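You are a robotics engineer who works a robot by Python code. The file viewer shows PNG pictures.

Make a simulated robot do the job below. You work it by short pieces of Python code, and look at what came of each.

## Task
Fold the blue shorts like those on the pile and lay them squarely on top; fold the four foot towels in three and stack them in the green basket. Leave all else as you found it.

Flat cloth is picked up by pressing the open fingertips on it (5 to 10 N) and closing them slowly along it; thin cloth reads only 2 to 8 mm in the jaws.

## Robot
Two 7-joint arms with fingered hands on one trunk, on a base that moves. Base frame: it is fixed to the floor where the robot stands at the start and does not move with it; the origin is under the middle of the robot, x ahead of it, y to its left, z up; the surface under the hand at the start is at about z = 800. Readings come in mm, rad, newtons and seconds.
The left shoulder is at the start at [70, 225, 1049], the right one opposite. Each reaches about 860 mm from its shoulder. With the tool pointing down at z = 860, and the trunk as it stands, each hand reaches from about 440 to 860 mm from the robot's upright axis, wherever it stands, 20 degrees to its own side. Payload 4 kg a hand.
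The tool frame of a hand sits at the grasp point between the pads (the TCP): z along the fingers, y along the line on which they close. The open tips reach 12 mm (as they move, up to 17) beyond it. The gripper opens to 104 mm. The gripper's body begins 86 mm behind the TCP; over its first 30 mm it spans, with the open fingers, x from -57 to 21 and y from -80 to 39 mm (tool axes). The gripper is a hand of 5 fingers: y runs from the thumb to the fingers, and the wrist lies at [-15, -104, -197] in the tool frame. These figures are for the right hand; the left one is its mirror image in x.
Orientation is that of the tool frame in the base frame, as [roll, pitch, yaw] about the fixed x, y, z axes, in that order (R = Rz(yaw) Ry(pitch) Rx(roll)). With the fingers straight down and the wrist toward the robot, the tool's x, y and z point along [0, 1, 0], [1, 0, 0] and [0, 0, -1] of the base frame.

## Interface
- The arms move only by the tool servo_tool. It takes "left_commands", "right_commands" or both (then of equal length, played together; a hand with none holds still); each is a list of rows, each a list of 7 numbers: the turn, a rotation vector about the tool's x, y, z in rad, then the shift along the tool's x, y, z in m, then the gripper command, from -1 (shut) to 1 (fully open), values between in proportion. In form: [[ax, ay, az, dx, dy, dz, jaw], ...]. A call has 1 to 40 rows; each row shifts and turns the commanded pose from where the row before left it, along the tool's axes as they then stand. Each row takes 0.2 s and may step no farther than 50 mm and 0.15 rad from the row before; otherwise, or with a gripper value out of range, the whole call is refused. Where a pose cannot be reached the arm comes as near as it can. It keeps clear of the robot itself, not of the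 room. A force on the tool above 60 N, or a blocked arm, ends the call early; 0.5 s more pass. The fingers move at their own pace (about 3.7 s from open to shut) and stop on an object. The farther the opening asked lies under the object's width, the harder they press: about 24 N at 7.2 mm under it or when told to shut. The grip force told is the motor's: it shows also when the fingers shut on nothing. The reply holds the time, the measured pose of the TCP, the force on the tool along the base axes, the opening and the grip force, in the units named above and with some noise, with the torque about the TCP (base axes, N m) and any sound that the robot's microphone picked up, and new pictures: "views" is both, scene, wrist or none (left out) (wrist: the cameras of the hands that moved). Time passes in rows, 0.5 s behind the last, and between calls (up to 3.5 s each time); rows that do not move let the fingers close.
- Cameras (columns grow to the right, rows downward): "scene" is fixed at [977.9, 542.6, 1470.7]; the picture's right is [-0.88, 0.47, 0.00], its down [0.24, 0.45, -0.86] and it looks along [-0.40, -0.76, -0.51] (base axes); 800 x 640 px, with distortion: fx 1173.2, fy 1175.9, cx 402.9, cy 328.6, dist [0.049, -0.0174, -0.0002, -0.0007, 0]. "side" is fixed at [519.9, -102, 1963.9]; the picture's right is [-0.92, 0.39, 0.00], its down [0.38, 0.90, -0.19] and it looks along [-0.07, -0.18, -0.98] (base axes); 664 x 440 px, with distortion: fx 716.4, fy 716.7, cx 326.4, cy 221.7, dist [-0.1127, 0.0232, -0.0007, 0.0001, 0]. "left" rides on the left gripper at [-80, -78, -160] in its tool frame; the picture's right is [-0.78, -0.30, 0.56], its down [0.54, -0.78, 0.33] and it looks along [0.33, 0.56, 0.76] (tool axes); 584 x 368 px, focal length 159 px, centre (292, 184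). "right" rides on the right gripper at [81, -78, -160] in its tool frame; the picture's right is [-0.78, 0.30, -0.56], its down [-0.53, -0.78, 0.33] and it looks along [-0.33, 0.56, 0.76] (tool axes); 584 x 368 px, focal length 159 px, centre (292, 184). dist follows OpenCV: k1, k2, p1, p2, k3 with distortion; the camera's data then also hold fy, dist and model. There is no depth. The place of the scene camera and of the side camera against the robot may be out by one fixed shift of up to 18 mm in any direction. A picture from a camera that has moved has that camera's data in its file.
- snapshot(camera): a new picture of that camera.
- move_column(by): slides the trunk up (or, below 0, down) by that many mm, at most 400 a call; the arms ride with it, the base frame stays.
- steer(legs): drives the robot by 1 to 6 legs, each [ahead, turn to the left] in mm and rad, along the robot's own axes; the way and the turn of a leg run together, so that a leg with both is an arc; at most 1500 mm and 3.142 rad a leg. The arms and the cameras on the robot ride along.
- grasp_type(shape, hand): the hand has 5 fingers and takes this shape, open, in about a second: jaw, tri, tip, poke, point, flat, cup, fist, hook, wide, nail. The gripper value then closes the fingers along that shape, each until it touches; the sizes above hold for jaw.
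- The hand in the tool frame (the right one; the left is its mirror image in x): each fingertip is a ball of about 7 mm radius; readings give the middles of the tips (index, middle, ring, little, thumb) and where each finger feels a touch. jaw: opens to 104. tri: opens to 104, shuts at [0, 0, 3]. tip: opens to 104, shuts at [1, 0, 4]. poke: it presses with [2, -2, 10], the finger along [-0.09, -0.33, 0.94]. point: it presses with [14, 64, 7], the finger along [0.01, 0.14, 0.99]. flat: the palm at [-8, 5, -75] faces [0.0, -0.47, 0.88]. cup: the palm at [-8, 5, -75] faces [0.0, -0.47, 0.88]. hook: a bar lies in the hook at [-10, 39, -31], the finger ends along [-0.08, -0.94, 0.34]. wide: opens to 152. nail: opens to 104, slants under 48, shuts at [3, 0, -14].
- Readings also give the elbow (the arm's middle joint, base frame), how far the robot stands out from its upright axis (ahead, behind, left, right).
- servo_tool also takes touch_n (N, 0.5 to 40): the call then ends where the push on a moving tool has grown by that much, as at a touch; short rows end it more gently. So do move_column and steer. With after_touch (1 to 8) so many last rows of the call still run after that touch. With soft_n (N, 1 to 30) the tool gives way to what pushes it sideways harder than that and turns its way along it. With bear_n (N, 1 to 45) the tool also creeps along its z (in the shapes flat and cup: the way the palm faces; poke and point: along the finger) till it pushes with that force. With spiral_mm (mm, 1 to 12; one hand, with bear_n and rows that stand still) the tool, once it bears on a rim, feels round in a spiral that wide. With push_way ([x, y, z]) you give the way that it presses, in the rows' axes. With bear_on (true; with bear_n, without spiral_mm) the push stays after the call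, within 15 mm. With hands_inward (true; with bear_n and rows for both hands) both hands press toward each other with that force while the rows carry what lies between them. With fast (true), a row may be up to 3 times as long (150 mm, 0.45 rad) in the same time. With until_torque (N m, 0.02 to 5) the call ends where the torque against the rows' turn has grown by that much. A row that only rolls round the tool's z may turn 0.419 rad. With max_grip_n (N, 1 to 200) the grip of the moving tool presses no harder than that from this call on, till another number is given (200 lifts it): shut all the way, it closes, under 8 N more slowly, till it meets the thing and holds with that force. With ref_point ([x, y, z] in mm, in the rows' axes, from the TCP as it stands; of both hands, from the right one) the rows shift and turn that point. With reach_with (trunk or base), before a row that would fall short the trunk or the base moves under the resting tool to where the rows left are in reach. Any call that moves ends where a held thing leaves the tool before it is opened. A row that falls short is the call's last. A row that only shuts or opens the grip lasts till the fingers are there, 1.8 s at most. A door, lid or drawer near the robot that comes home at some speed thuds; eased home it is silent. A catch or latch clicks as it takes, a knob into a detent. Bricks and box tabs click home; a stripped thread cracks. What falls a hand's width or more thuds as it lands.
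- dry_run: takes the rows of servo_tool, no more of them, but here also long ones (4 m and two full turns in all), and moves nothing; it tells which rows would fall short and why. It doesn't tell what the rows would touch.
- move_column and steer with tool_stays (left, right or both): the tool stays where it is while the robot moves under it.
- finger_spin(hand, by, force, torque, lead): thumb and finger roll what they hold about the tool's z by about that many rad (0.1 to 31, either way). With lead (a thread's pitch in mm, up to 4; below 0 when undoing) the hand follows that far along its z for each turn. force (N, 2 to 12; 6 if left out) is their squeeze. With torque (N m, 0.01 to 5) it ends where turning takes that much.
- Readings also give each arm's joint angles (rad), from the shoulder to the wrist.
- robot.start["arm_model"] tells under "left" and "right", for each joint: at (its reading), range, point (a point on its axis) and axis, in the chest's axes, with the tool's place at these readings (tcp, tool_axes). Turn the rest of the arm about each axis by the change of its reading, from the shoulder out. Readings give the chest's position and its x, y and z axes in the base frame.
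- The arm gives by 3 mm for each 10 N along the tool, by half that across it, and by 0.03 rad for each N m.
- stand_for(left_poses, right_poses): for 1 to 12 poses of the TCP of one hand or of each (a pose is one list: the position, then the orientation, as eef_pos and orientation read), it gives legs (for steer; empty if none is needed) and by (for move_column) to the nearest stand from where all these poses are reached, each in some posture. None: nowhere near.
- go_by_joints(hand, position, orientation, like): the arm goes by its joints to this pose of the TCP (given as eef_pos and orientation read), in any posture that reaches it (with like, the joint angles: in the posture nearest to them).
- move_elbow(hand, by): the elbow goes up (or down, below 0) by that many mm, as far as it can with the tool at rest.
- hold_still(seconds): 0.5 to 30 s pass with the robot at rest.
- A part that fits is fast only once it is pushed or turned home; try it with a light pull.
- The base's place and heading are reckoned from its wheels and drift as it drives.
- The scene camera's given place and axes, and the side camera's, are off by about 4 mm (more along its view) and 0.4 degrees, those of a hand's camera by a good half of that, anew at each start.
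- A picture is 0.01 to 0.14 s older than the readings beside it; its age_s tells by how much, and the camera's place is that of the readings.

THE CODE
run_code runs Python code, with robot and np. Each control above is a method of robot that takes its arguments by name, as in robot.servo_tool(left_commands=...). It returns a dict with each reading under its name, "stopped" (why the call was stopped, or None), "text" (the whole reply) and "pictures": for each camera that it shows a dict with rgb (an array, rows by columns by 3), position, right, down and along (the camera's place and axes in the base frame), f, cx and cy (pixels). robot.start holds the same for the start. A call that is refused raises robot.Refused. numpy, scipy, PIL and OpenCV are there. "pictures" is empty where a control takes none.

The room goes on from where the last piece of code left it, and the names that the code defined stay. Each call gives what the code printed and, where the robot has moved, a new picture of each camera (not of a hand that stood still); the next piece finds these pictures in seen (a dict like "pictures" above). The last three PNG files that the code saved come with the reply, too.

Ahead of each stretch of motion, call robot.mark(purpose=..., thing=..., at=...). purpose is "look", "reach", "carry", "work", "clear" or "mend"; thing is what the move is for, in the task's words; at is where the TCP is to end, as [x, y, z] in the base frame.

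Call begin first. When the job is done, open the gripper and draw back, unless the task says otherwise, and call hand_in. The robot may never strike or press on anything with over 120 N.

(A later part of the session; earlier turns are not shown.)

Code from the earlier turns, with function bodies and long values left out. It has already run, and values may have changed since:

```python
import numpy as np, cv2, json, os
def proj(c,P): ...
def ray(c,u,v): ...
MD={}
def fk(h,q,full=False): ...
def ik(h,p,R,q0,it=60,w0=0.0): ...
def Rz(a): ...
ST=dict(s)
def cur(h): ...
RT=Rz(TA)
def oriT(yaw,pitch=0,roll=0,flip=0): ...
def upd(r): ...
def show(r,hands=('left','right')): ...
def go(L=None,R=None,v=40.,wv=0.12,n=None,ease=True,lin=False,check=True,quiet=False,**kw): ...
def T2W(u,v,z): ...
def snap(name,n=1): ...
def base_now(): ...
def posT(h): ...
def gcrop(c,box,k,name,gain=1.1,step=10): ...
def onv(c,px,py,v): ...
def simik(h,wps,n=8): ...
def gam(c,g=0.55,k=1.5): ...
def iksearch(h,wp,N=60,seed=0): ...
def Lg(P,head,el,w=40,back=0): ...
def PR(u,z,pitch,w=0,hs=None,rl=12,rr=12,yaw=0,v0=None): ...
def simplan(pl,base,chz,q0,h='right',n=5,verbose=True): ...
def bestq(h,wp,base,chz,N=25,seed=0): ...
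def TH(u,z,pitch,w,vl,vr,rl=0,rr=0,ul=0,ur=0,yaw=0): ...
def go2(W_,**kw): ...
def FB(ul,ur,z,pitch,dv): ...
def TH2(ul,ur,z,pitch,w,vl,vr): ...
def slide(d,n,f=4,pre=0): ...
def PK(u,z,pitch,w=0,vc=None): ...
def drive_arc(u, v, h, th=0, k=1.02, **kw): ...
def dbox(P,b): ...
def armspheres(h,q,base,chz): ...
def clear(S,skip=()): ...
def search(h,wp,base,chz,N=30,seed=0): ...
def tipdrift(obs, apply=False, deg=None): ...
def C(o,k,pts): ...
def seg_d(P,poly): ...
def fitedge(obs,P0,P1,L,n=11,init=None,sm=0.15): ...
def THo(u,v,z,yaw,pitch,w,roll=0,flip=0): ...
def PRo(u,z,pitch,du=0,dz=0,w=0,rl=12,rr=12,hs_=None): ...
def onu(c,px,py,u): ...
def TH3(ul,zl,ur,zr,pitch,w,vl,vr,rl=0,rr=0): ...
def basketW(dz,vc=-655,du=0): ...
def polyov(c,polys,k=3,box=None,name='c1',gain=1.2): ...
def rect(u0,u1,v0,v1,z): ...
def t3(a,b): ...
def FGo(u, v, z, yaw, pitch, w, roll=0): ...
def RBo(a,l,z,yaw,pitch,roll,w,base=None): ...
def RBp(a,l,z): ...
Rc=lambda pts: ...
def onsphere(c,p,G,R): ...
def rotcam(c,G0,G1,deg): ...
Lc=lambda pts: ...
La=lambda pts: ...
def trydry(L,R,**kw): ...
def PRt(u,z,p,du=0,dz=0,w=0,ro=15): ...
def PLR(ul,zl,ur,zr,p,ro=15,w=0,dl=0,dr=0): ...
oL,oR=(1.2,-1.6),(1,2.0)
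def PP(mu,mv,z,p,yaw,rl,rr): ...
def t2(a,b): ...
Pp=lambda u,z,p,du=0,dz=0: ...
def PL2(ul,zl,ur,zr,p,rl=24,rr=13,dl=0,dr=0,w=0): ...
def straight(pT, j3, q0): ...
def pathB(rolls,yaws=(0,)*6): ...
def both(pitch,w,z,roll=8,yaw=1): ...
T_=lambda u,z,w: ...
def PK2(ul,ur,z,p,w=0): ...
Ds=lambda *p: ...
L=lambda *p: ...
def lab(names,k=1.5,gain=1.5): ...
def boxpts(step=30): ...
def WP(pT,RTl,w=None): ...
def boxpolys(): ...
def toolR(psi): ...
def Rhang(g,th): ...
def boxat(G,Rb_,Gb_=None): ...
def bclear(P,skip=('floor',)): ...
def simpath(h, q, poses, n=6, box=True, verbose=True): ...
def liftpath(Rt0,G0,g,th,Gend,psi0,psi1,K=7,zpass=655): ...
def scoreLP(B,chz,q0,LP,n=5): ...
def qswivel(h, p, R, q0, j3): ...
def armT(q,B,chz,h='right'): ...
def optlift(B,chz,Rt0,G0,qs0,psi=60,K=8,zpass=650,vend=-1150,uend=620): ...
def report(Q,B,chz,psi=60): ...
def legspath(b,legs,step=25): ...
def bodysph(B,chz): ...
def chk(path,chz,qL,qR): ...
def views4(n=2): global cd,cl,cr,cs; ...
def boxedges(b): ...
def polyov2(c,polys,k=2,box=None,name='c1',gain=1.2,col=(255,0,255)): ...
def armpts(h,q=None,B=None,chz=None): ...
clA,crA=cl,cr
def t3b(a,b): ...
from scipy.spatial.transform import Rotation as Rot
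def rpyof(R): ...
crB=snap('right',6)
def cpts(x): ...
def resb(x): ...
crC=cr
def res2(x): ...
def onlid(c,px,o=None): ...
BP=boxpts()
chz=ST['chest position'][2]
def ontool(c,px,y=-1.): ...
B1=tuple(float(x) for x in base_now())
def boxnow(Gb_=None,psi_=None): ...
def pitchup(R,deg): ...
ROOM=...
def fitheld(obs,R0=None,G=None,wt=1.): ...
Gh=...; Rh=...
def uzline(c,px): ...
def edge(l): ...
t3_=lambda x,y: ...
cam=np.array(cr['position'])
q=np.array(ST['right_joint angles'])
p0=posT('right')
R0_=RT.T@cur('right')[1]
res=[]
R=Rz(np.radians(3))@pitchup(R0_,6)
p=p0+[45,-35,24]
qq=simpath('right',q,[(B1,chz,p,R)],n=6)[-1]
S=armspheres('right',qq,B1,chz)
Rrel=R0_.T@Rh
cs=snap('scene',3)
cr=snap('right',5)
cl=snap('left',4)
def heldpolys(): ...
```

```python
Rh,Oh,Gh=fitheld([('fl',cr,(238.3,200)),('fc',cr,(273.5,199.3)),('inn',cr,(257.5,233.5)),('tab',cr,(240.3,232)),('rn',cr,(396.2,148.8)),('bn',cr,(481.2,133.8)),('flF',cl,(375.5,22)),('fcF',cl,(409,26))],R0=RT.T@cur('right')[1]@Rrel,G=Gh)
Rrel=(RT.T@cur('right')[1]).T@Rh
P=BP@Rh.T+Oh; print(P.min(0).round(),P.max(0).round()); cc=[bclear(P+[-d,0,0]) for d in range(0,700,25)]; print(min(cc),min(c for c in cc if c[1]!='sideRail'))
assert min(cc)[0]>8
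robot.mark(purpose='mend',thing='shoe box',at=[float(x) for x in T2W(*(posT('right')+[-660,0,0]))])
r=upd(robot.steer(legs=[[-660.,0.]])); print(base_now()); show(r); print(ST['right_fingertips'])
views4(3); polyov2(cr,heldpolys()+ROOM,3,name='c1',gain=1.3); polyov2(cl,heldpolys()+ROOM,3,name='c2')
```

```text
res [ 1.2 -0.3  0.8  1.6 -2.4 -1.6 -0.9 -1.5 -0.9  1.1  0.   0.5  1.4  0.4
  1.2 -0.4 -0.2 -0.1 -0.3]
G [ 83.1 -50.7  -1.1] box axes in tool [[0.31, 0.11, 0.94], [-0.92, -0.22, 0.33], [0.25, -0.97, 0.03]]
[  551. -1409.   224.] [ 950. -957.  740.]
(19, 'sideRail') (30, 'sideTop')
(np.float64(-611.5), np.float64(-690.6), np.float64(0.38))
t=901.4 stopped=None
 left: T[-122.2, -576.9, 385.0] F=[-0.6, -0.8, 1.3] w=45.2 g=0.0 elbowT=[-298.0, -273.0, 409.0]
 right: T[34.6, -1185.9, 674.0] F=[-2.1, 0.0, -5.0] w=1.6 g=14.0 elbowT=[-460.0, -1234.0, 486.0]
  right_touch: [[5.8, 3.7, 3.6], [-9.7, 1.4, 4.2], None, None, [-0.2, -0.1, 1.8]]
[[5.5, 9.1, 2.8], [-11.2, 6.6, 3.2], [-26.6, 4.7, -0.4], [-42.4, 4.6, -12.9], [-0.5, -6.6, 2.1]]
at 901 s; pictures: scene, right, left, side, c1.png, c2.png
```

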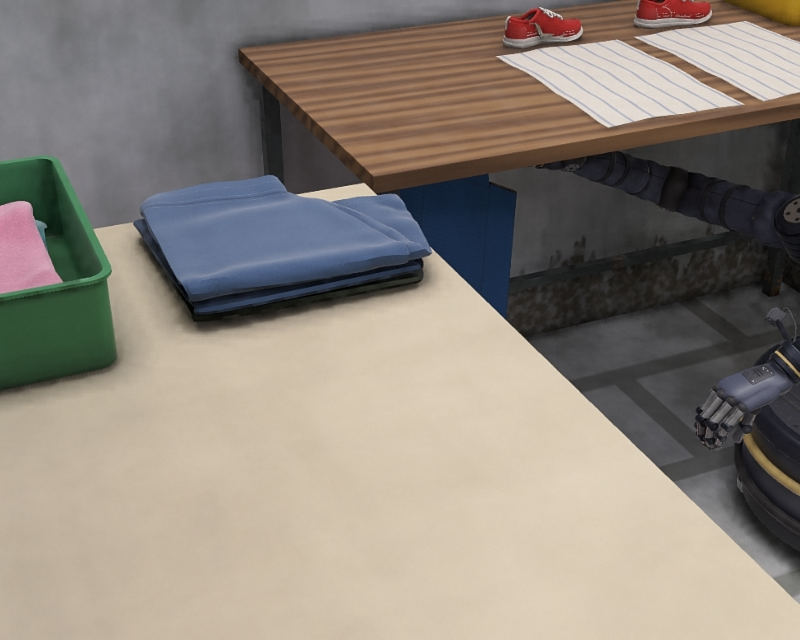

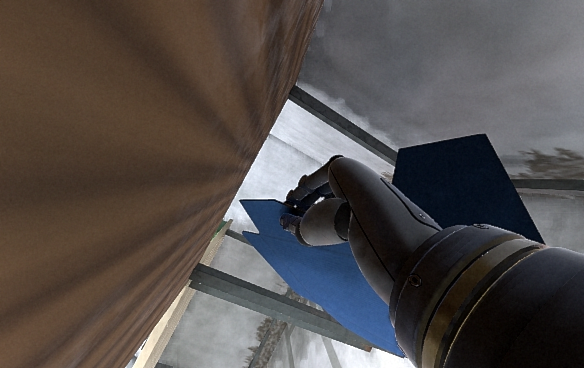

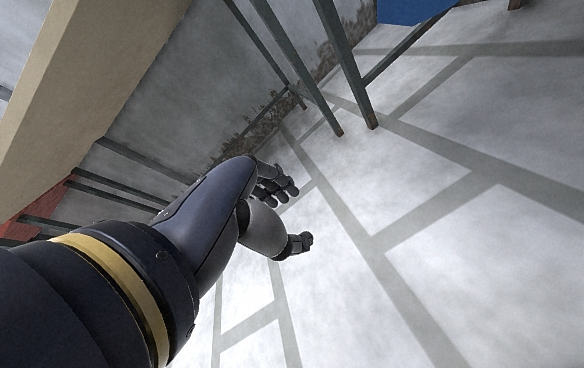

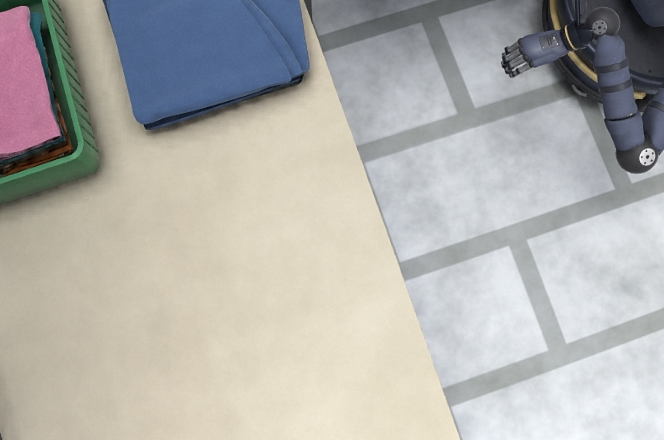

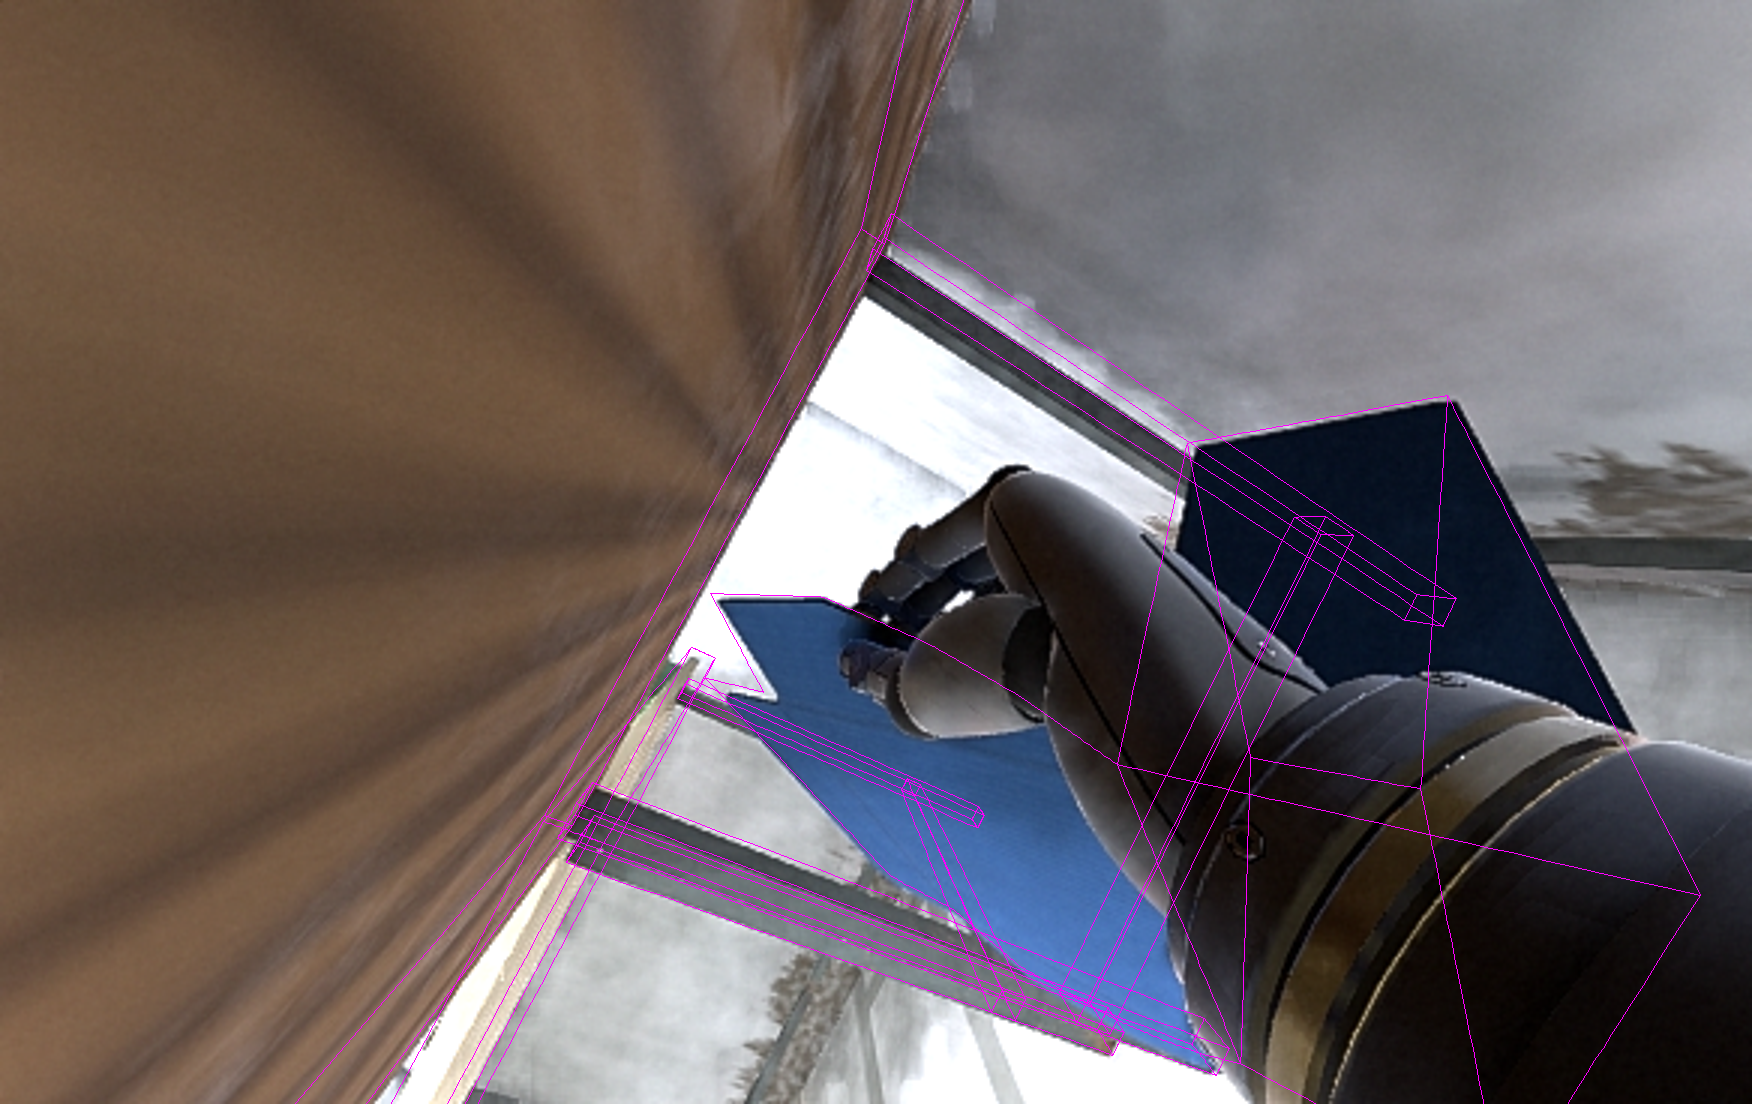

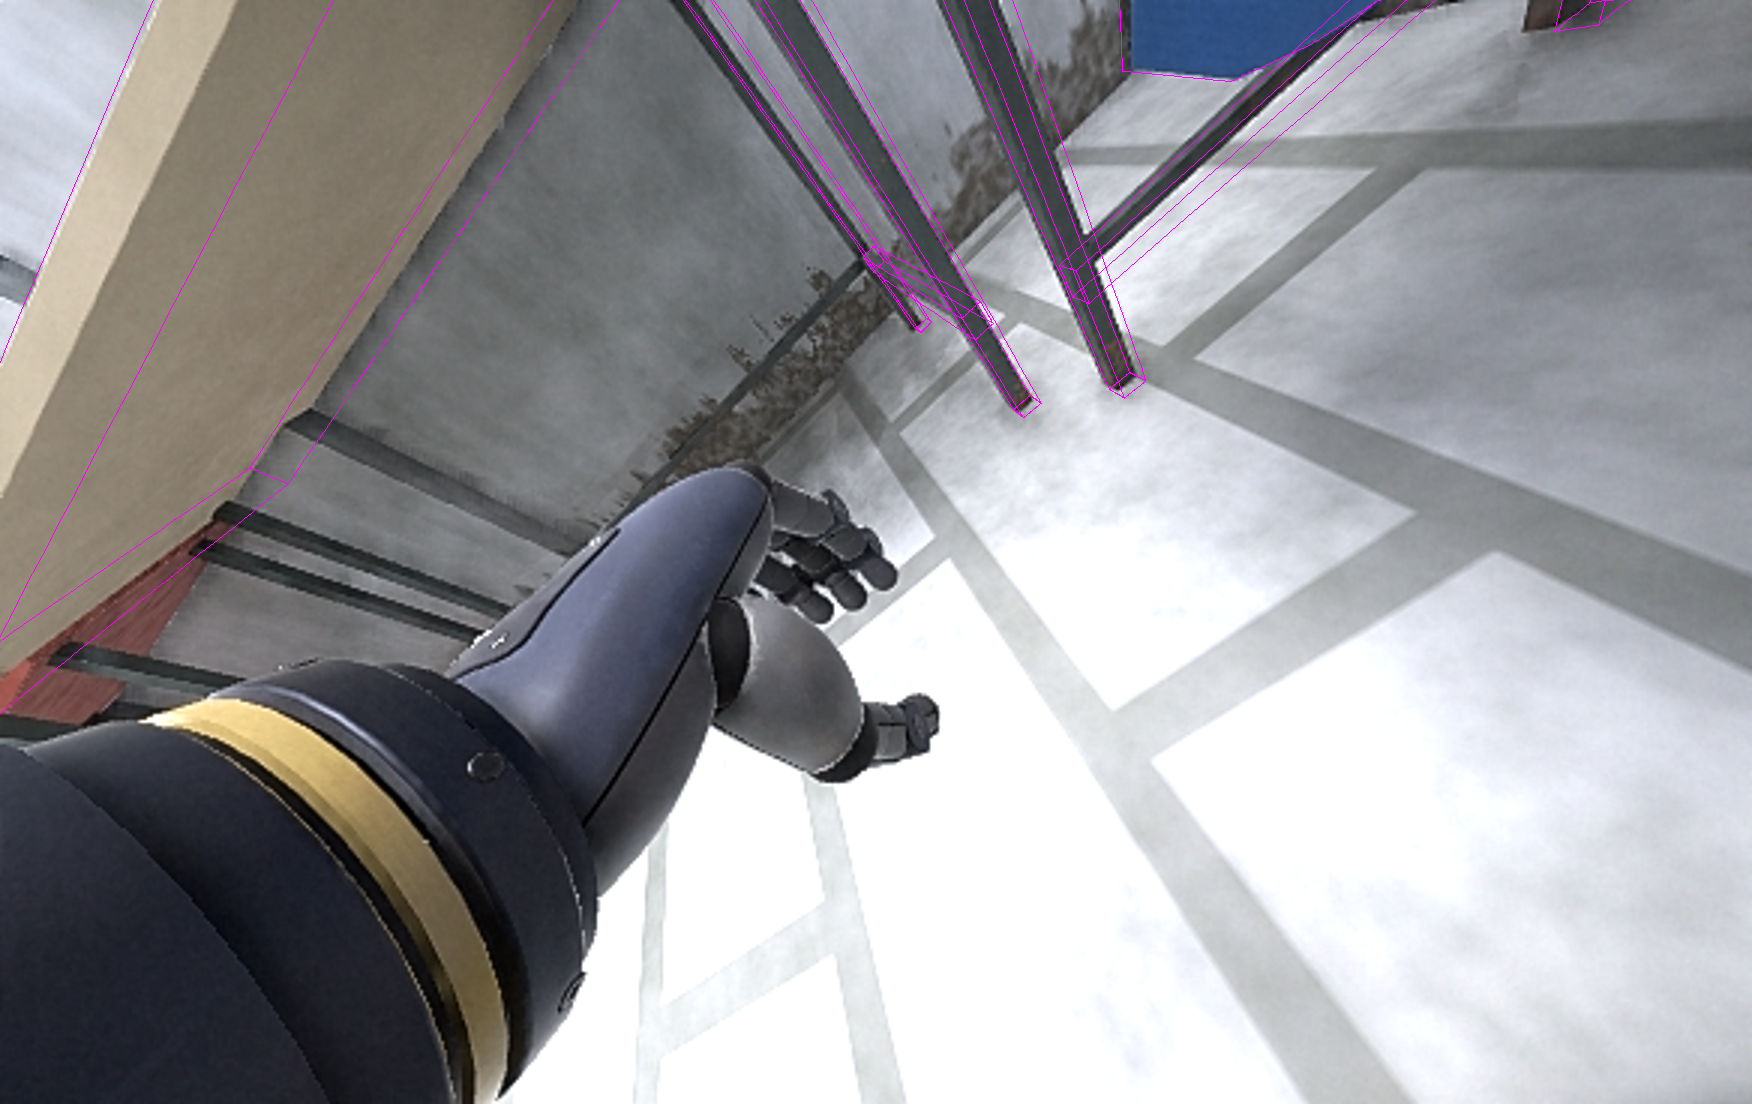

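```python
B2=tuple(float(x) for x in base_now()); q=np.array(ST['right_joint angles']); qL=np.array(ST['left_joint angles'])
def handR(hd,pitch=0,roll=0):
    h,pt=np.radians(hd),np.radians(pitch); z=np.array([np.cos(h)*np.cos(pt),np.sin(h)*np.cos(pt),np.sin(pt)]); y=np.array([np.sin(h),-np.cos(h),0]); R=np.c_[np.cross(y,z),y,z]
    return R@Rot.from_rotvec([0,0,np.radians(roll)]).as_matrix()
R0_=RT.T@cur('right')[1]; p0=posT('right'); print(np.degrees(np.arctan2(R0_[1,2],R0_[0,2])),np.degrees(np.arcsin(R0_[2,2])),(p0-[B2[0],B2[1],0]).round())
O0=(0,0,0); rng=MD['right']['rng']
def simrel(q,poses,n=8,verbose=True):
    q=np.array(q,float); worst=1e9; mdq=0; out=[]
    for p1,R1 in poses:
        pa,Ra=fk('right',q); rv=Rot.from_matrix(Ra.T@R1).as_rotvec(); p1=np.array(p1,float)
        for k in np.arange(1,n+1)/n:
            q2,e1,e2=ik('right',pa+(p1-pa)*k,Ra@Rot.from_rotvec(rv*k).as_matrix(),q); mdq=max(mdq,np.abs(q2-q).max()); q=q2
            worst=min(worst,np.minimum(q-rng[:,0],rng[:,1]-q).min()-(e1>1)*1.0)
        out.append(q)
        if verbose: print(np.round(p1).tolist(),q.round(2).tolist(),round(e1),round(e2,2),'elb',fk('right',q,True)[2][3].round())
    return out,round(worst,2),round(mdq,2)
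for via in ([((620,-420,130),handR(45,0))],[((620,-420,130),handR(50,10))],[((620,-430,100),handR(50,-10))],[((600,-380,140),handR(35,0))],[]):
    print('via',[(v[0]) for v in via])
    o=simrel(q,via+[((610,-130,130),handR(80,0)),((700,20,100),handR(85,0)),((600,-160,50),handR(85,0)),((490,-360,-165),handR(85,-5))]); print(o[1:])
```

```text
32.77315260508697 11.38832065575655 [ 646. -495.  674.]
via [(620, -420, 130)]
[620.0, -420.0, 130.0] [1.1, 1.42, -0.68, 1.75, -1.93, 0.45, -1.24] 0 0.0 elb [ 131. -549.  -14.]
[610.0, -130.0, 130.0] [1.26, 0.92, -0.78, 1.81, -1.72, 0.57, -1.5] 0 0.0 elb [ 275. -479.  -51.]
[700.0, 20.0, 100.0] [1.35, 0.44, -0.93, 1.38, -1.8, 0.49, -1.66] 0 0.0 elb [ 370. -352.  -54.]
[600.0, -160.0, 50.0] [0.99, 1.0, -0.67, 1.8, -1.31, 0.48, -2.01] 0 0.0 elb [ 237. -495.  -92.]
[490.0, -360.0, -165.0] [-0.12, 0.91, 0.3, 1.63, -0.84, 1.0, -2.96] 0 0.0 elb [  66. -489. -199.]
(np.float64(0.04), np.float64(0.19))
via [(620, -420, 130)]
[620.0, -420.0, 130.0] [1.08, 1.45, -0.78, 1.71, -1.71, 0.17, -1.34] 0 0.0 elb [ 125. -551.  -13.]
[610.0, -130.0, 130.0] [1.32, 0.95, -0.86, 1.81, -1.7, 0.52, -1.49] 0 0.0 elb [ 270. -485.  -39.]
[700.0, 20.0, 100.0] [1.39, 0.46, -1.0, 1.38, -1.77, 0.44, -1.64] 0 0.0 elb [ 369. -358.  -43.]
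[600.0, -160.0, 50.0] [1.03, 1.02, -0.74, 1.8, -1.26, 0.45, -2.04] 0 0.0 elb [ 234. -500.  -82.]
[490.0, -360.0, -165.0] [-0.12, 0.91, 0.3, 1.63, -0.84, 1.0, -2.96] 0 0.0 elb [  66. -489. -199.]
(np.float64(0.04), np.float64(0.2))
via [(620, -430, 100)]
[620.0, -430.0, 100.0] [1.16, 1.42, -0.72, 1.65, -1.56, 0.58, -1.72] 0 0.0 elb [ 134. -549.  -12.]
[610.0, -130.0, 130.0] [1.27, 0.93, -0.79, 1.81, -1.72, 0.56, -1.5] 0 0.0 elb [ 274. -480.  -48.]
[700.0, 20.0, 100.0] [1.36, 0.45, -0.94, 1.38, -1.79, 0.48, -1.65] 0 0.0 elb [ 370. -353.  -51.]
[600.0, -160.0, 50.0] [1.0, 1.0, -0.69, 1.8, -1.3, 0.48, -2.02] 0 0.0 elb [ 236. -496.  -89.]
[490.0, -360.0, -165.0] [-0.12, 0.91, 0.3, 1.63, -0.84, 1.0, -2.96] 0 0.0 elb [  66. -489. -199.]
(np.float64(0.04), np.float64(0.19))
via [(600, -380, 140)]
[600.0, -380.0, 140.0] [1.02, 1.36, -0.52, 2.0, -2.45, 0.79, -0.74] 0 0.0 elb [ 145. -546.  -26.]
[610.0, -130.0, 130.0] [1.25, 0.91, -0.76, 1.81, -1.73, 0.58, -1.51] 0 0.0 elb [ 276. -477.  -54.]
[700.0, 20.0, 100.0] [1.35, 0.44, -0.91, 1.38, -1.81, 0.5, -1.66] 0 0.0 elb [ 371. -350.  -56.]
[600.0, -160.0, 50.0] [0.97, 0.99, -0.66, 1.8, -1.32, 0.49, -2.01] 0 0.0 elb [ 237. -494.  -94.]
[490.0, -360.0, -165.0] [-0.12, 0.91, 0.3, 1.63, -0.84, 1.0, -2.96] 0 0.0 elb [  66. -489. -199.]
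(np.float64(0.04), np.float64(0.19))
via []
[610.0, -130.0, 130.0] [1.31, 0.95, -0.85, 1.81, -1.7, 0.53, -1.49] 0 0.0 elb [ 271. -484.  -40.]
[700.0, 20.0, 100.0] [1.39, 0.46, -0.99, 1.38, -1.77, 0.45, -1.64] 0 0.0 elb [ 369. -357.  -44.]
[600.0, -160.0, 50.0] [1.03, 1.02, -0.74, 1.8, -1.27, 0.45, -2.03] 0 0.0 elb [ 235. -499.  -82.]
[490.0, -360.0, -165.0] [-0.12, 0.91, 0.3, 1.63, -0.84, 1.0, -2.96] 0 0.0 elb [  66. -489. -199.]
(np.float64(0.04), np.float64(0.2))
at 901 s; pictures: none, as the robot has not moved
```

```python
qf=simrel(q,[((610,-130,130),handR(80,0))],verbose=False)[0][-1]
def laypath(S,hd,z0=1253,z1=985,extra=30):
    h=np.radians(hd); f=np.array([np.cos(h),np.sin(h)]); l=np.array([-f[1],f[0]]); D=(-367+13)*f+(213-84)*l; D=D*(1+extra/np.linalg.norm(D)); out=[]
    for t in (0,.3,.6,.8,1): 
        s=85+t*(424-85); out.append(np.r_[np.array(S)+D*t,800+np.sqrt(463**2-s**2)])
    return out
for ch in (1000,1060,1120):
  for hd_ in (70,80,90):
    for S in ((700,20),(700,-60),(660,60),(740,-60)):
        L=laypath(S,hd_); o=simrel(qf,[(p-[0,0,ch],handR(hd_,pt)) for p,pt in zip(L,(0,0,0,0,0))],n=4,verbose=False)
        el=min(fk('right',x,True)[2][3][2] for x in o[0])+ch
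        print(ch,hd_,S,L[-1].round(),o[1:],o[0][-1].round(2),round(el))
```

```text
1000 70 (700, 20) [ 438. -292.  986.] (np.float64(0.2), np.float64(0.21)) [ 0.76  1.97 -1.07  2.3  -1.96 -0.42 -1.18] 982
1000 70 (700, -60) [ 438. -372.  986.] (np.float64(0.04), np.float64(0.35)) [ 1.98  2.   -1.93  2.07 -0.31  0.48 -2.95] 947
1000 70 (660, 60) [ 398. -252.  986.] (np.float64(-0.96), np.float64(0.35)) [ 1.58  1.98 -1.71  2.47 -2.52 -0.12 -0.73] 981
1000 70 (740, -60) [ 478. -372.  986.] (np.float64(0.04), np.float64(0.49)) [ 2.13  1.88 -2.08  1.98 -0.32  0.44 -2.94] 948
1000 80 (700, 20) [ 496. -332.  986.] (np.float64(0.04), np.float64(1.04)) [ 2.58  1.78 -2.52  1.9  -0.32  0.56 -2.95] 943
1000 80 (700, -60) [ 496. -412.  986.] (np.float64(0.25), np.float64(0.52)) [-0.19  1.19  0.5   1.64 -0.62  0.91 -2.75] 885
1000 80 (660, 60) [ 456. -292.  986.] (np.float64(0.04), np.float64(0.64)) [ 2.2   1.84 -2.19  2.11 -0.3   0.43 -2.95] 949
1000 80 (740, -60) [ 536. -412.  986.] (np.float64(0.13), np.float64(0.27)) [ 0.09  1.29  0.13  1.52 -0.47  0.86 -2.87] 914
1000 90 (700, 20) [ 561. -362.  986.] (np.float64(0.24), np.float64(0.27)) [ 0.52  1.11 -0.15  1.42 -0.68  1.03 -2.76] 881
1000 90 (700, -60) [ 561. -442.  986.] (np.float64(0.14), np.float64(0.26)) [ 0.69  1.12 -0.22  1.09 -0.64  1.28 -2.86] 899
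1000 90 (660, 60) [ 521. -322.  986.] (np.float64(0.25), np.float64(0.21)) [ 0.23  1.19  0.02  1.69 -0.61  0.86 -2.75] 887
1000 90 (740, -60) [ 601. -442.  986.] (np.float64(0.12), np.float64(0.41)) [ 0.92  1.01 -0.33  0.89 -0.75  1.36 -2.88] 905
1060 70 (700, 20) [ 438. -292.  986.] (np.float64(0.04), np.float64(0.76)) [ 1.93  1.92 -2.18  2.26 -2.82 -0.22 -0.6 ] 1015
1060 70 (700, -60) [ 438. -372.  986.] (np.float64(0.04), np.float64(0.49)) [ 2.29  2.1  -2.29  2.04 -0.49  0.54 -2.96] 949
1060 70 (660, 60) [ 398. -252.  986.] (np.float64(-0.96), np.float64(0.93)) [ 1.94  2.03 -2.22  2.45 -2.82 -0.12 -0.67] 1001
1060 70 (740, -60) [ 478. -372.  986.] (np.float64(0.04), np.float64(0.91)) [ 2.47  2.   -2.46  1.95 -0.49  0.49 -2.96] 951
1060 80 (700, 20) [ 496. -332.  986.] (np.float64(0.04), np.float64(0.36)) [-0.33  1.2   0.35  1.86 -0.49  0.61 -2.96] 946
1060 80 (700, -60) [ 496. -412.  986.] (np.float64(0.04), np.float64(0.27)) [-0.26  1.16  0.41  1.61 -0.51  0.89 -2.96] 936
1060 80 (660, 60) [ 456. -292.  986.] (np.float64(-0.96), np.float64(1.82)) [ 2.47  1.96 -2.53  2.09 -0.47  0.48 -2.96] 961
1060 80 (740, -60) [ 536. -412.  986.] (np.float64(0.05), np.float64(0.21)) [ 0.05  1.17  0.14  1.49 -0.54  0.89 -2.96] 934
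1060 90 (700, 20) [ 561. -362.  986.] (np.float64(0.1), np.float64(0.21)) [ 0.41  1.05 -0.12  1.38 -0.66  1.04 -2.9 ] 916
1060 90 (700, -60) [ 561. -442.  986.] (np.float64(0.04), np.float64(0.19)) [ 0.57  1.04 -0.13  1.05 -0.68  1.32 -2.96] 929
1060 90 (660, 60) [ 521. -322.  986.] (np.float64(0.11), np.float64(0.16)) [ 0.14  1.12  0.02  1.65 -0.61  0.88 -2.89] 920
1060 90 (740, -60) [ 601. -442.  986.] (np.float64(0.04), np.float64(0.3)) [ 0.8   0.91 -0.15  0.83 -0.88  1.42 -2.96] 931
1120 70 (700, 20) [ 438. -292.  986.] (np.float64(0.04), np.float64(0.52)) [-0.95  1.18  0.58  2.18 -2.82 -0.28 -0.77] 1039
1120 70 (700, -60) [ 438. -372.  986.] (np.float64(0.04), np.float64(1.03)) [ 2.51  2.26 -2.5   1.96 -0.69  0.64 -2.96] 948
1120 70 (660, 60) [ 398. -252.  986.] (np.float64(-0.96), np.float64(0.5)) [-1.02  1.06  0.58  2.36 -2.82 -0.19 -0.87] 1027
1120 70 (740, -60) [ 478. -372.  986.] (np.float64(0.04), np.float64(0.6)) [-0.47  0.96  0.49  1.88 -0.68  0.59 -2.96] 950
1120 80 (700, 20) [ 496. -332.  986.] (np.float64(0.04), np.float64(0.23)) [-0.22  0.99  0.27  1.79 -0.68  0.72 -2.96] 945
1120 80 (700, -60) [ 496. -412.  986.] (np.float64(0.04), np.float64(0.18)) [-0.13  0.96  0.37  1.54 -0.72  1.   -2.96] 936
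1120 80 (660, 60) [ 456. -292.  986.] (np.float64(0.04), np.float64(0.56)) [-0.44  0.98  0.37  2.   -0.69  0.59 -2.96] 950
1120 80 (740, -60) [ 536. -412.  986.] (np.float64(0.04), np.float64(0.17)) [ 0.08  0.96  0.2   1.41 -0.75  1.01 -2.96] 936
1120 90 (700, 20) [ 561. -362.  986.] (np.float64(0.04), np.float64(0.18)) [ 0.34  0.9  -0.01  1.31 -0.79  1.13 -2.96] 934
1120 90 (700, -60) [ 561. -442.  986.] (np.float64(0.04), np.float64(0.27)) [ 0.54  0.79  0.24  0.96 -1.08  1.51 -2.96] 933
1120 90 (660, 60) [ 521. -322.  986.] (np.float64(0.04), np.float64(0.13)) [ 0.1   0.97  0.05  1.58 -0.71  0.95 -2.96] 937
1120 90 (740, -60) [ 601. -442.  986.] (np.float64(-0.96), np.float64(0.61)) [ 0.81  0.56  0.62  0.79 -1.68  1.74 -2.96] 943
at 901 s; pictures: none, as the robot has not moved
```

```python
out=[]
for ch in (1000,1060):
  for hd_ in (80,90,100):
   for pe in (10,20,30):
    for S in ((700,20),(680,100),(640,60),(620,130)):
        L=laypath(S,hd_); o=simrel(qf,[(p-[0,0,ch],handR(hd_,pt)) for p,pt in zip(L,np.linspace(5,pe,5))],n=4,verbose=False)
        el=min(fk('right',x,True)[2][3][2] for x in o[0])+ch
        out.append((o[1]-max(0,o[2]-0.2),ch,hd_,pe,S,L[-1].round().tolist(),o[1],o[2],o[0][-1].round(2).tolist(),round(el)))
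for x in sorted(out,reverse=True)[:22]: print(*x[1:])
```

```text
1000 80 30 (700, 20) [496.0, -332.0, 986.0] 0.47 0.21 [-0.01, 0.66, 0.39, 1.89, -0.79, 0.71, -2.53] 744
1000 90 30 (640, 60) [501.0, -322.0, 986.0] 0.45 0.16 [0.1, 0.7, 0.31, 1.77, -0.7, 0.87, -2.55] 754
1000 90 20 (620, 130) [481.0, -252.0, 986.0] 0.44 0.22 [0.02, 0.83, 0.21, 1.99, -0.76, 0.67, -2.56] 782
1000 80 20 (700, 20) [496.0, -332.0, 986.0] 0.42 0.21 [-0.06, 0.85, 0.38, 1.89, -0.74, 0.68, -2.59] 787
1060 90 30 (620, 130) [481.0, -252.0, 986.0] 0.44 0.24 [1.01, 1.4, -1.56, 1.9, -2.19, -0.92, -0.91] 998
1000 100 30 (620, 130) [549.0, -271.0, 986.0] 0.43 0.23 [0.38, 0.65, 0.05, 1.58, -0.71, 0.97, -2.57] 764
1000 90 20 (640, 60) [501.0, -322.0, 986.0] 0.4 0.16 [0.09, 0.85, 0.27, 1.76, -0.69, 0.88, -2.6] 789
1000 90 30 (680, 100) [541.0, -282.0, 986.0] 0.44 0.26 [0.24, 0.66, 0.14, 1.73, -0.77, 0.79, -2.56] 752
1000 100 20 (620, 130) [549.0, -271.0, 986.0] 0.4 0.23 [0.43, 0.77, -0.02, 1.56, -0.73, 1.0, -2.61] 793
1000 100 30 (640, 60) [569.0, -341.0, 986.0] 0.37 0.22 [0.5, 0.73, 0.04, 1.31, -0.62, 1.15, -2.63] 793
1000 90 20 (680, 100) [541.0, -282.0, 986.0] 0.41 0.26 [0.27, 0.81, 0.08, 1.72, -0.76, 0.79, -2.59] 787
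1000 90 10 (640, 60) [501.0, -322.0, 986.0] 0.34 0.18 [0.09, 1.01, 0.23, 1.75, -0.66, 0.88, -2.66] 832
1000 90 10 (620, 130) [481.0, -252.0, 986.0] 0.38 0.24 [0.0, 1.04, 0.18, 1.99, -0.69, 0.64, -2.62] 837
1000 90 30 (620, 130) [481.0, -252.0, 986.0] 0.43 0.3 [0.03, 0.64, 0.24, 1.99, -0.81, 0.7, -2.51] 738
1000 100 10 (620, 130) [549.0, -271.0, 986.0] 0.36 0.23 [0.51, 0.88, -0.11, 1.55, -0.75, 1.03, -2.64] 824
1000 90 30 (700, 20) [561.0, -362.0, 986.0] 0.37 0.25 [0.35, 0.74, 0.17, 1.45, -0.65, 0.99, -2.63] 779
1000 90 10 (680, 100) [541.0, -282.0, 986.0] 0.38 0.26 [0.31, 0.97, -0.0, 1.72, -0.75, 0.79, -2.62] 829
1060 80 20 (680, 100) [476.0, -252.0, 986.0] 0.35 0.23 [-0.23, 1.31, -0.13, 2.06, -2.39, -0.51, -0.93] 964
1060 80 10 (680, 100) [476.0, -252.0, 986.0] 0.35 0.23 [0.57, 1.58, -1.0, 2.09, -2.16, -0.55, -1.11] 991
1000 80 30 (680, 100) [476.0, -252.0, 986.0] 0.33 0.22 [-0.19, 1.15, 0.01, 2.12, -2.47, -0.39, -0.74] 865
1000 100 20 (640, 60) [569.0, -341.0, 986.0] 0.32 0.22 [0.56, 0.82, -0.04, 1.28, -0.65, 1.2, -2.68] 820
1060 80 30 (680, 100) [476.0, -252.0, 986.0] 0.32 0.23 [-0.18, 1.1, -0.13, 2.03, -2.55, -0.52, -0.79] 906
at 901 s; pictures: none, as the robot has not moved
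```

```python
out=[]; Bm=(0,0,0)
for ch in (1000,1060,1120):
  for hd_ in (85,100):
   for pe in (-15,0,12):
    for S in ((660,60),(620,130),(660,160),(600,220),(650,250)):
        L=laypath(S,hd_); o=simrel(qf,[(p-[0,0,ch],handR(hd_,pt)) for p,pt in zip(L,np.linspace(0,pe,5))],n=4,verbose=False)
        cl_=min(clear(armspheres('right',x,Bm,ch),('pile','floor'))[0] for x in o[0])
        out.append((o[1]-max(0,o[2]-0.22)-max(0,70-cl_)/100,ch,hd_,pe,S,L[-1].round().tolist(),o[1],o[2],o[0][0].round(2).tolist(),o[0][-1].round(2).tolist(),cl_))
for x in sorted(out,reverse=True)[:16]: print(*x[1:])
```

```text
1120 85 12 (660, 160) [488.0, -209.0, 986.0] 0.41 0.26 [1.48, 0.18, -1.03, 1.36, -2.32, 0.55, -1.1] [0.51, 1.34, -1.01, 1.96, -2.34, -0.56, -1.08] 84
1060 85 12 (660, 160) [488.0, -209.0, 986.0] 0.38 0.23 [1.61, 0.15, -1.03, 1.27, -2.18, 0.59, -1.16] [0.98, 1.45, -1.38, 2.06, -2.2, -0.51, -1.09] 84
1060 100 -15 (600, 220) [529.0, -181.0, 986.0] 0.35 0.26 [1.62, 0.06, -1.03, 1.22, -1.78, 0.52, -1.51] [0.7, 1.1, -0.58, 1.82, -0.94, 0.75, -2.65] 136
1000 85 12 (660, 60) [488.0, -309.0, 986.0] 0.35 0.26 [1.69, 0.34, -0.95, 1.29, -1.85, 0.67, -1.41] [-0.09, 1.02, 0.33, 1.91, -0.65, 0.7, -2.66] 73
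1000 85 -15 (660, 160) [488.0, -209.0, 986.0] 0.37 0.28 [1.74, 0.1, -1.01, 1.13, -2.03, 0.63, -1.27] [0.89, 1.52, -0.79, 2.14, -0.95, 0.37, -2.34] 139
1000 100 -15 (600, 220) [529.0, -181.0, 986.0] 0.4 0.32 [1.74, 0.0, -0.97, 1.08, -1.68, 0.61, -1.6] [0.84, 1.1, -0.55, 1.82, -1.01, 0.83, -2.47] 99
1000 100 -15 (620, 130) [549.0, -271.0, 986.0] 0.32 0.25 [1.68, 0.19, -0.9, 1.17, -1.53, 0.69, -1.75] [0.8, 1.1, -0.41, 1.56, -0.88, 1.07, -2.68] 103
1120 85 12 (620, 130) [448.0, -239.0, 986.0] 0.3 0.25 [1.43, 0.29, -1.0, 1.59, -2.39, 0.64, -1.0] [0.17, 1.49, -0.77, 2.02, -2.32, -0.69, -1.1] 89
1120 85 0 (660, 160) [488.0, -209.0, 986.0] 0.39 0.34 [1.48, 0.18, -1.03, 1.36, -2.32, 0.55, -1.1] [1.38, 1.44, -1.87, 2.02, -2.27, -0.46, -1.17] 122
1000 100 0 (620, 130) [549.0, -271.0, 986.0] 0.33 0.25 [1.68, 0.19, -0.9, 1.17, -1.53, 0.69, -1.75] [0.61, 0.99, -0.23, 1.55, -0.78, 1.04, -2.67] 64
1000 100 0 (600, 220) [529.0, -181.0, 986.0] 0.4 0.32 [1.74, 0.0, -0.97, 1.08, -1.68, 0.61, -1.6] [0.6, 0.98, -0.34, 1.81, -0.89, 0.77, -2.53] 64
1060 100 0 (600, 220) [529.0, -181.0, 986.0] 0.28 0.26 [1.62, 0.06, -1.03, 1.22, -1.78, 0.52, -1.51] [0.47, 0.95, -0.35, 1.78, -0.82, 0.76, -2.72] 85
1060 85 12 (620, 130) [448.0, -239.0, 986.0] 0.28 0.26 [1.58, 0.27, -1.0, 1.51, -2.26, 0.68, -1.04] [1.04, 1.6, -1.51, 2.12, -2.26, -0.62, -1.03] 89
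1000 100 -15 (660, 160) [589.0, -241.0, 986.0] 0.36 0.39 [1.73, 0.02, -0.86, 0.85, -1.43, 0.7, -2.0] [0.94, 0.96, -0.51, 1.46, -0.99, 1.07, -2.64] 81
1060 100 0 (620, 130) [549.0, -271.0, 986.0] 0.18 0.2 [1.56, 0.25, -0.95, 1.3, -1.58, 0.6, -1.72] [0.49, 0.95, -0.23, 1.51, -0.74, 1.04, -2.82] 84
1060 100 -15 (620, 130) [549.0, -271.0, 986.0] 0.18 0.2 [1.56, 0.25, -0.95, 1.3, -1.58, 0.6, -1.72] [0.65, 1.09, -0.41, 1.55, -0.84, 1.02, -2.83] 132
at 901 s; pictures: none, as the robot has not moved
```

```python
def relW(B,a,l,z,R):
    Rb=Rz(np.radians(B[2])); return Rb@[a,l,z]+[B[0],B[1],0],Rb@R
chz=ST['chest position'][2]
Rway=[relW(B2,590,-420,668,handR(48,8)),relW(B2,590,-250,665,handR(72,6)),relW(B2,600,-90,665,handR(88,5))]
Lway=[relW(B2,470,300,410,RT.T@oriT(20,12)),relW(B2,400,470,440,RT.T@oriT(38,12)),relW(B2,310,590,460,RT.T@oriT(50,12))]
qsR=simpath('right',q,[(B2,chz,p,R) for p,R in Rway],n=6); qsL=simpath('left',qL,[(B2,chz,p,R) for p,R in Lway],n=6)
BDh=(boxpts(25)-Gh)@Rrel.T
def boxw(qq,B,chz): p,R=armT(qq,B,chz); return BDh@R.T+p
def selfc(P,qL,B,chz):
    S=np.vstack([armspheres('left',qL,B,chz),bodysph(B,chz)]); return round(float((np.linalg.norm(S[:,None,:3]-P[None],axis=2)-S[:,3:4]).min()))
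seqR=[q]+qsR; seqL=[qL]+qsL
for i in range(3):
    print([(bclear(boxw(seqR[i]+(seqR[i+1]-seqR[i])*k,B2,chz)),selfc(boxw(seqR[i]+(seqR[i+1]-seqR[i])*k,B2,chz),seqL[i]+(seqL[i+1]-seqL[i])*k,B2,chz)) for k in (0,.25,.5,.75,1)])
for R_,ang in ((300,62),(350,60),(260,65)):
    p=legspath(B2,[(R_*np.radians(ang),np.radians(ang))]); print(R_,ang,np.round(p[-1]),chk(p,chz,qsL[-1],qsR[-1]),min(bclear(boxw(qsR[-1],b,chz)) for b in p))
    e=p[-1]; print('   rise',min(min(clear(armspheres(h,qq,e,z),('floor',)) for h,qq in (('left',qsL[-1]),('right',qsR[-1]))) for z in range(520,1200,40)),min(bclear(boxw(qsR[-1],e,z)) for z in range(520,1200,40)))
```

```text
0 [-19, -1107, 668] [1.0, 1.54, -0.65, 1.81, -1.87, 0.25, -1.13] e0/0.00 dq0.13 elb [-511, -1244, 520] (20, 'sideTop') 
1 [-20, -937, 665] [1.11, 1.21, -0.65, 1.85, -1.48, 0.43, -1.61] e0/0.00 dq0.12 elb [-417, -1219, 477] (17, 'sideTop') 
2 [-11, -777, 665] [1.27, 0.82, -0.77, 1.76, -1.56, 0.53, -1.63] e0/0.00 dq0.07 elb [-310, -1146, 462] (14, 'sideTop') 
0 [-143, -387, 410] [1.0, 1.12, -0.66, 2.4, 0.8, -1.83, 1.21] e0/0.00 dq0.08 elb [-408, -172, 448] (306, 'sideTop') 
1 [-215, -218, 440] [0.86, 1.92, -0.62, 2.35, 1.1, -1.32, 1.31] e0/0.00 dq0.16 elb [-611, -151, 597] (380, 'sideTop') 
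2 [-305, -99, 460] [1.04, 2.3, -0.93, 2.23, 1.23, -1.06, 1.12] e0/0.00 dq0.09 elb [-719, -210, 635] (297, 'wallB') 
[((29, 'sideTop'), 466), ((23, 'sideFL'), 438), ((35, 'sideTop'), 411), ((38, 'sideTop'), 384), ((41, 'sideTop'), 358)]
[((41, 'sideTop'), 358), ((46, 'sideTop'), 336), ((48, 'sideTop'), 314), ((49, 'sideTop'), 294), ((46, 'sideTop'), 276)]
[((46, 'sideTop'), 276), ((49, 'sideTop'), 269), ((67, 'sideTop'), 259), ((85, 'sideTop'), 251), ((105, 'sideTop'), 244)]
300 62 [-348. -530.   62.] [(14, ('R', 'sideTop'), (-612, -691, 0)), (44, ('B', 'sideTop'), (-509, -672, 20))] (85, 'sideFL')
   rise (101, 'mainTop') (136, 'mainTop')
350 60 [-310. -514.   60.] [(14, ('R', 'sideTop'), (-612, -691, 0)), (48, ('B', 'sideTop'), (-492, -669, 20)), (127, ('R', 'sideFL'), (-398, -616, 38))] (80, 'sideFL')
   rise (62, 'mainTop') (78, 'mainTop')
260 65 [-377. -539.   65.] [(14, ('R', 'sideTop'), (-612, -691, 0)), (41, ('B', 'sideTop'), (-512, -670, 23))] (89, 'sideFL')
   rise (134, 'mainTop') (195, 'mainTop')
at 901 s; pictures: none, as the robot has not moved
```

```python
Rway=[relW(B2,575,-450,645,handR(42,8)),relW(B2,580,-270,632,handR(68,6)),relW(B2,600,-90,630,handR(88,5))]
Lway=[relW(B2,480,260,405,RT.T@oriT(16,12)),relW(B2,430,430,430,RT.T@oriT(33,12)),relW(B2,340,570,450,RT.T@oriT(46,12))]
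qsR=simpath('right',q,[(B2,chz,p,R) for p,R in Rway],n=6); qsL=simpath('left',qL,[(B2,chz,p,R) for p,R in Lway],n=6)
seqR=[q]+qsR; cc=[bclear(boxw(seqR[i]+(seqR[i+1]-seqR[i])*k,B2,chz)) for i in range(3) for k in (0,.2,.4,.6,.8,1)]; print(min(cc)); assert min(cc)[0]>25
robot.mark(purpose='mend',thing='shoe box',at=[float(x) for x in T2W(*Rway[-1][0])])
r=go(L=[WP(p,R,45) for p,R in Lway],R=[WP(p,R,0) for p,R in Rway],v=30,wv=0.07)
print(ST['right_joint angles'],ST['right_fingertips'],ST['chest position'])
views4(3); polyov2(cr,heldpolys(),3,name='c1',gain=1.3)
```

```text
0 [-34, -1137, 645] [0.83, 1.69, -0.64, 1.88, -2.68, 0.16, -0.26] e0/0.00 dq0.14 elb [-548, -1244, 549] (27, 'sideTop') 
1 [-30, -957, 632] [-0.68, 1.77, 0.83, 1.94, -2.4, -0.03, -0.48] e0/0.00 dq0.45 elb [-477, -1235, 572] (45, 'sideTop') 
2 [-11, -777, 630] [-1.11, 2.18, 1.21, 1.8, -2.14, -0.15, -0.69] e0/0.00 dq0.18 elb [-353, -1175, 602] (49, 'sideTop') 
0 [-133, -427, 405] [1.04, 0.99, -0.73, 2.38, 0.75, -1.87, 1.21] e0/0.00 dq0.06 elb [-372, -194, 435] (303, 'sideTop') 
1 [-184, -258, 430] [0.82, 1.69, -0.53, 2.35, 1.01, -1.47, 1.28] e0/0.00 dq0.14 elb [-554, -136, 551] (378, 'sideTop') 
2 [-275, -118, 450] [0.98, 2.23, -0.89, 2.24, 1.19, -1.05, 1.16] e0/0.00 dq0.14 elb [-695, -195, 634] (321, 'wallB') 
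(27, 'sideFL')
rows 21, wall 8s; err {'left': [93.4, 29.0, 0.4], 'right': [93.1, 28.8, -0.0]}
t=906.1 stopped=None
 left: T[-275.1, -118.2, 450.4] F=[-1.6, -0.8, 0.6] w=45.2 g=0.1 elbowT=[-695.0, -192.0, 629.0]
 right: T[-11.1, -776.7, 630.0] F=[-0.1, 0.5, -4.3] w=2.4 g=13.8 elbowT=[-356.0, -1173.0, 614.0]
  right_touch: [[6.0, 4.1, 3.2], [-9.7, 0.9, 3.7], None, None, [-2.8, -0.9, 2.2]]
  left joints allow a turn about the tool's z of: [2.443, -2.618]
  right joints allow a turn about the tool's z of: [1.047, 0.0]
[-1.056, 2.189, 1.136, 1.799, -1.993, -0.175, -0.812] [[5.0, 8.0, 3.3], [-11.2, 6.1, 3.8], [-26.6, 4.7, -0.4], [-42.4, 4.6, -12.9], [-0.9, -6.2, 2.6]] [-707.7, -716.5, 519.4]
at 906 s; pictures: scene, right, left, side, c1.png
```

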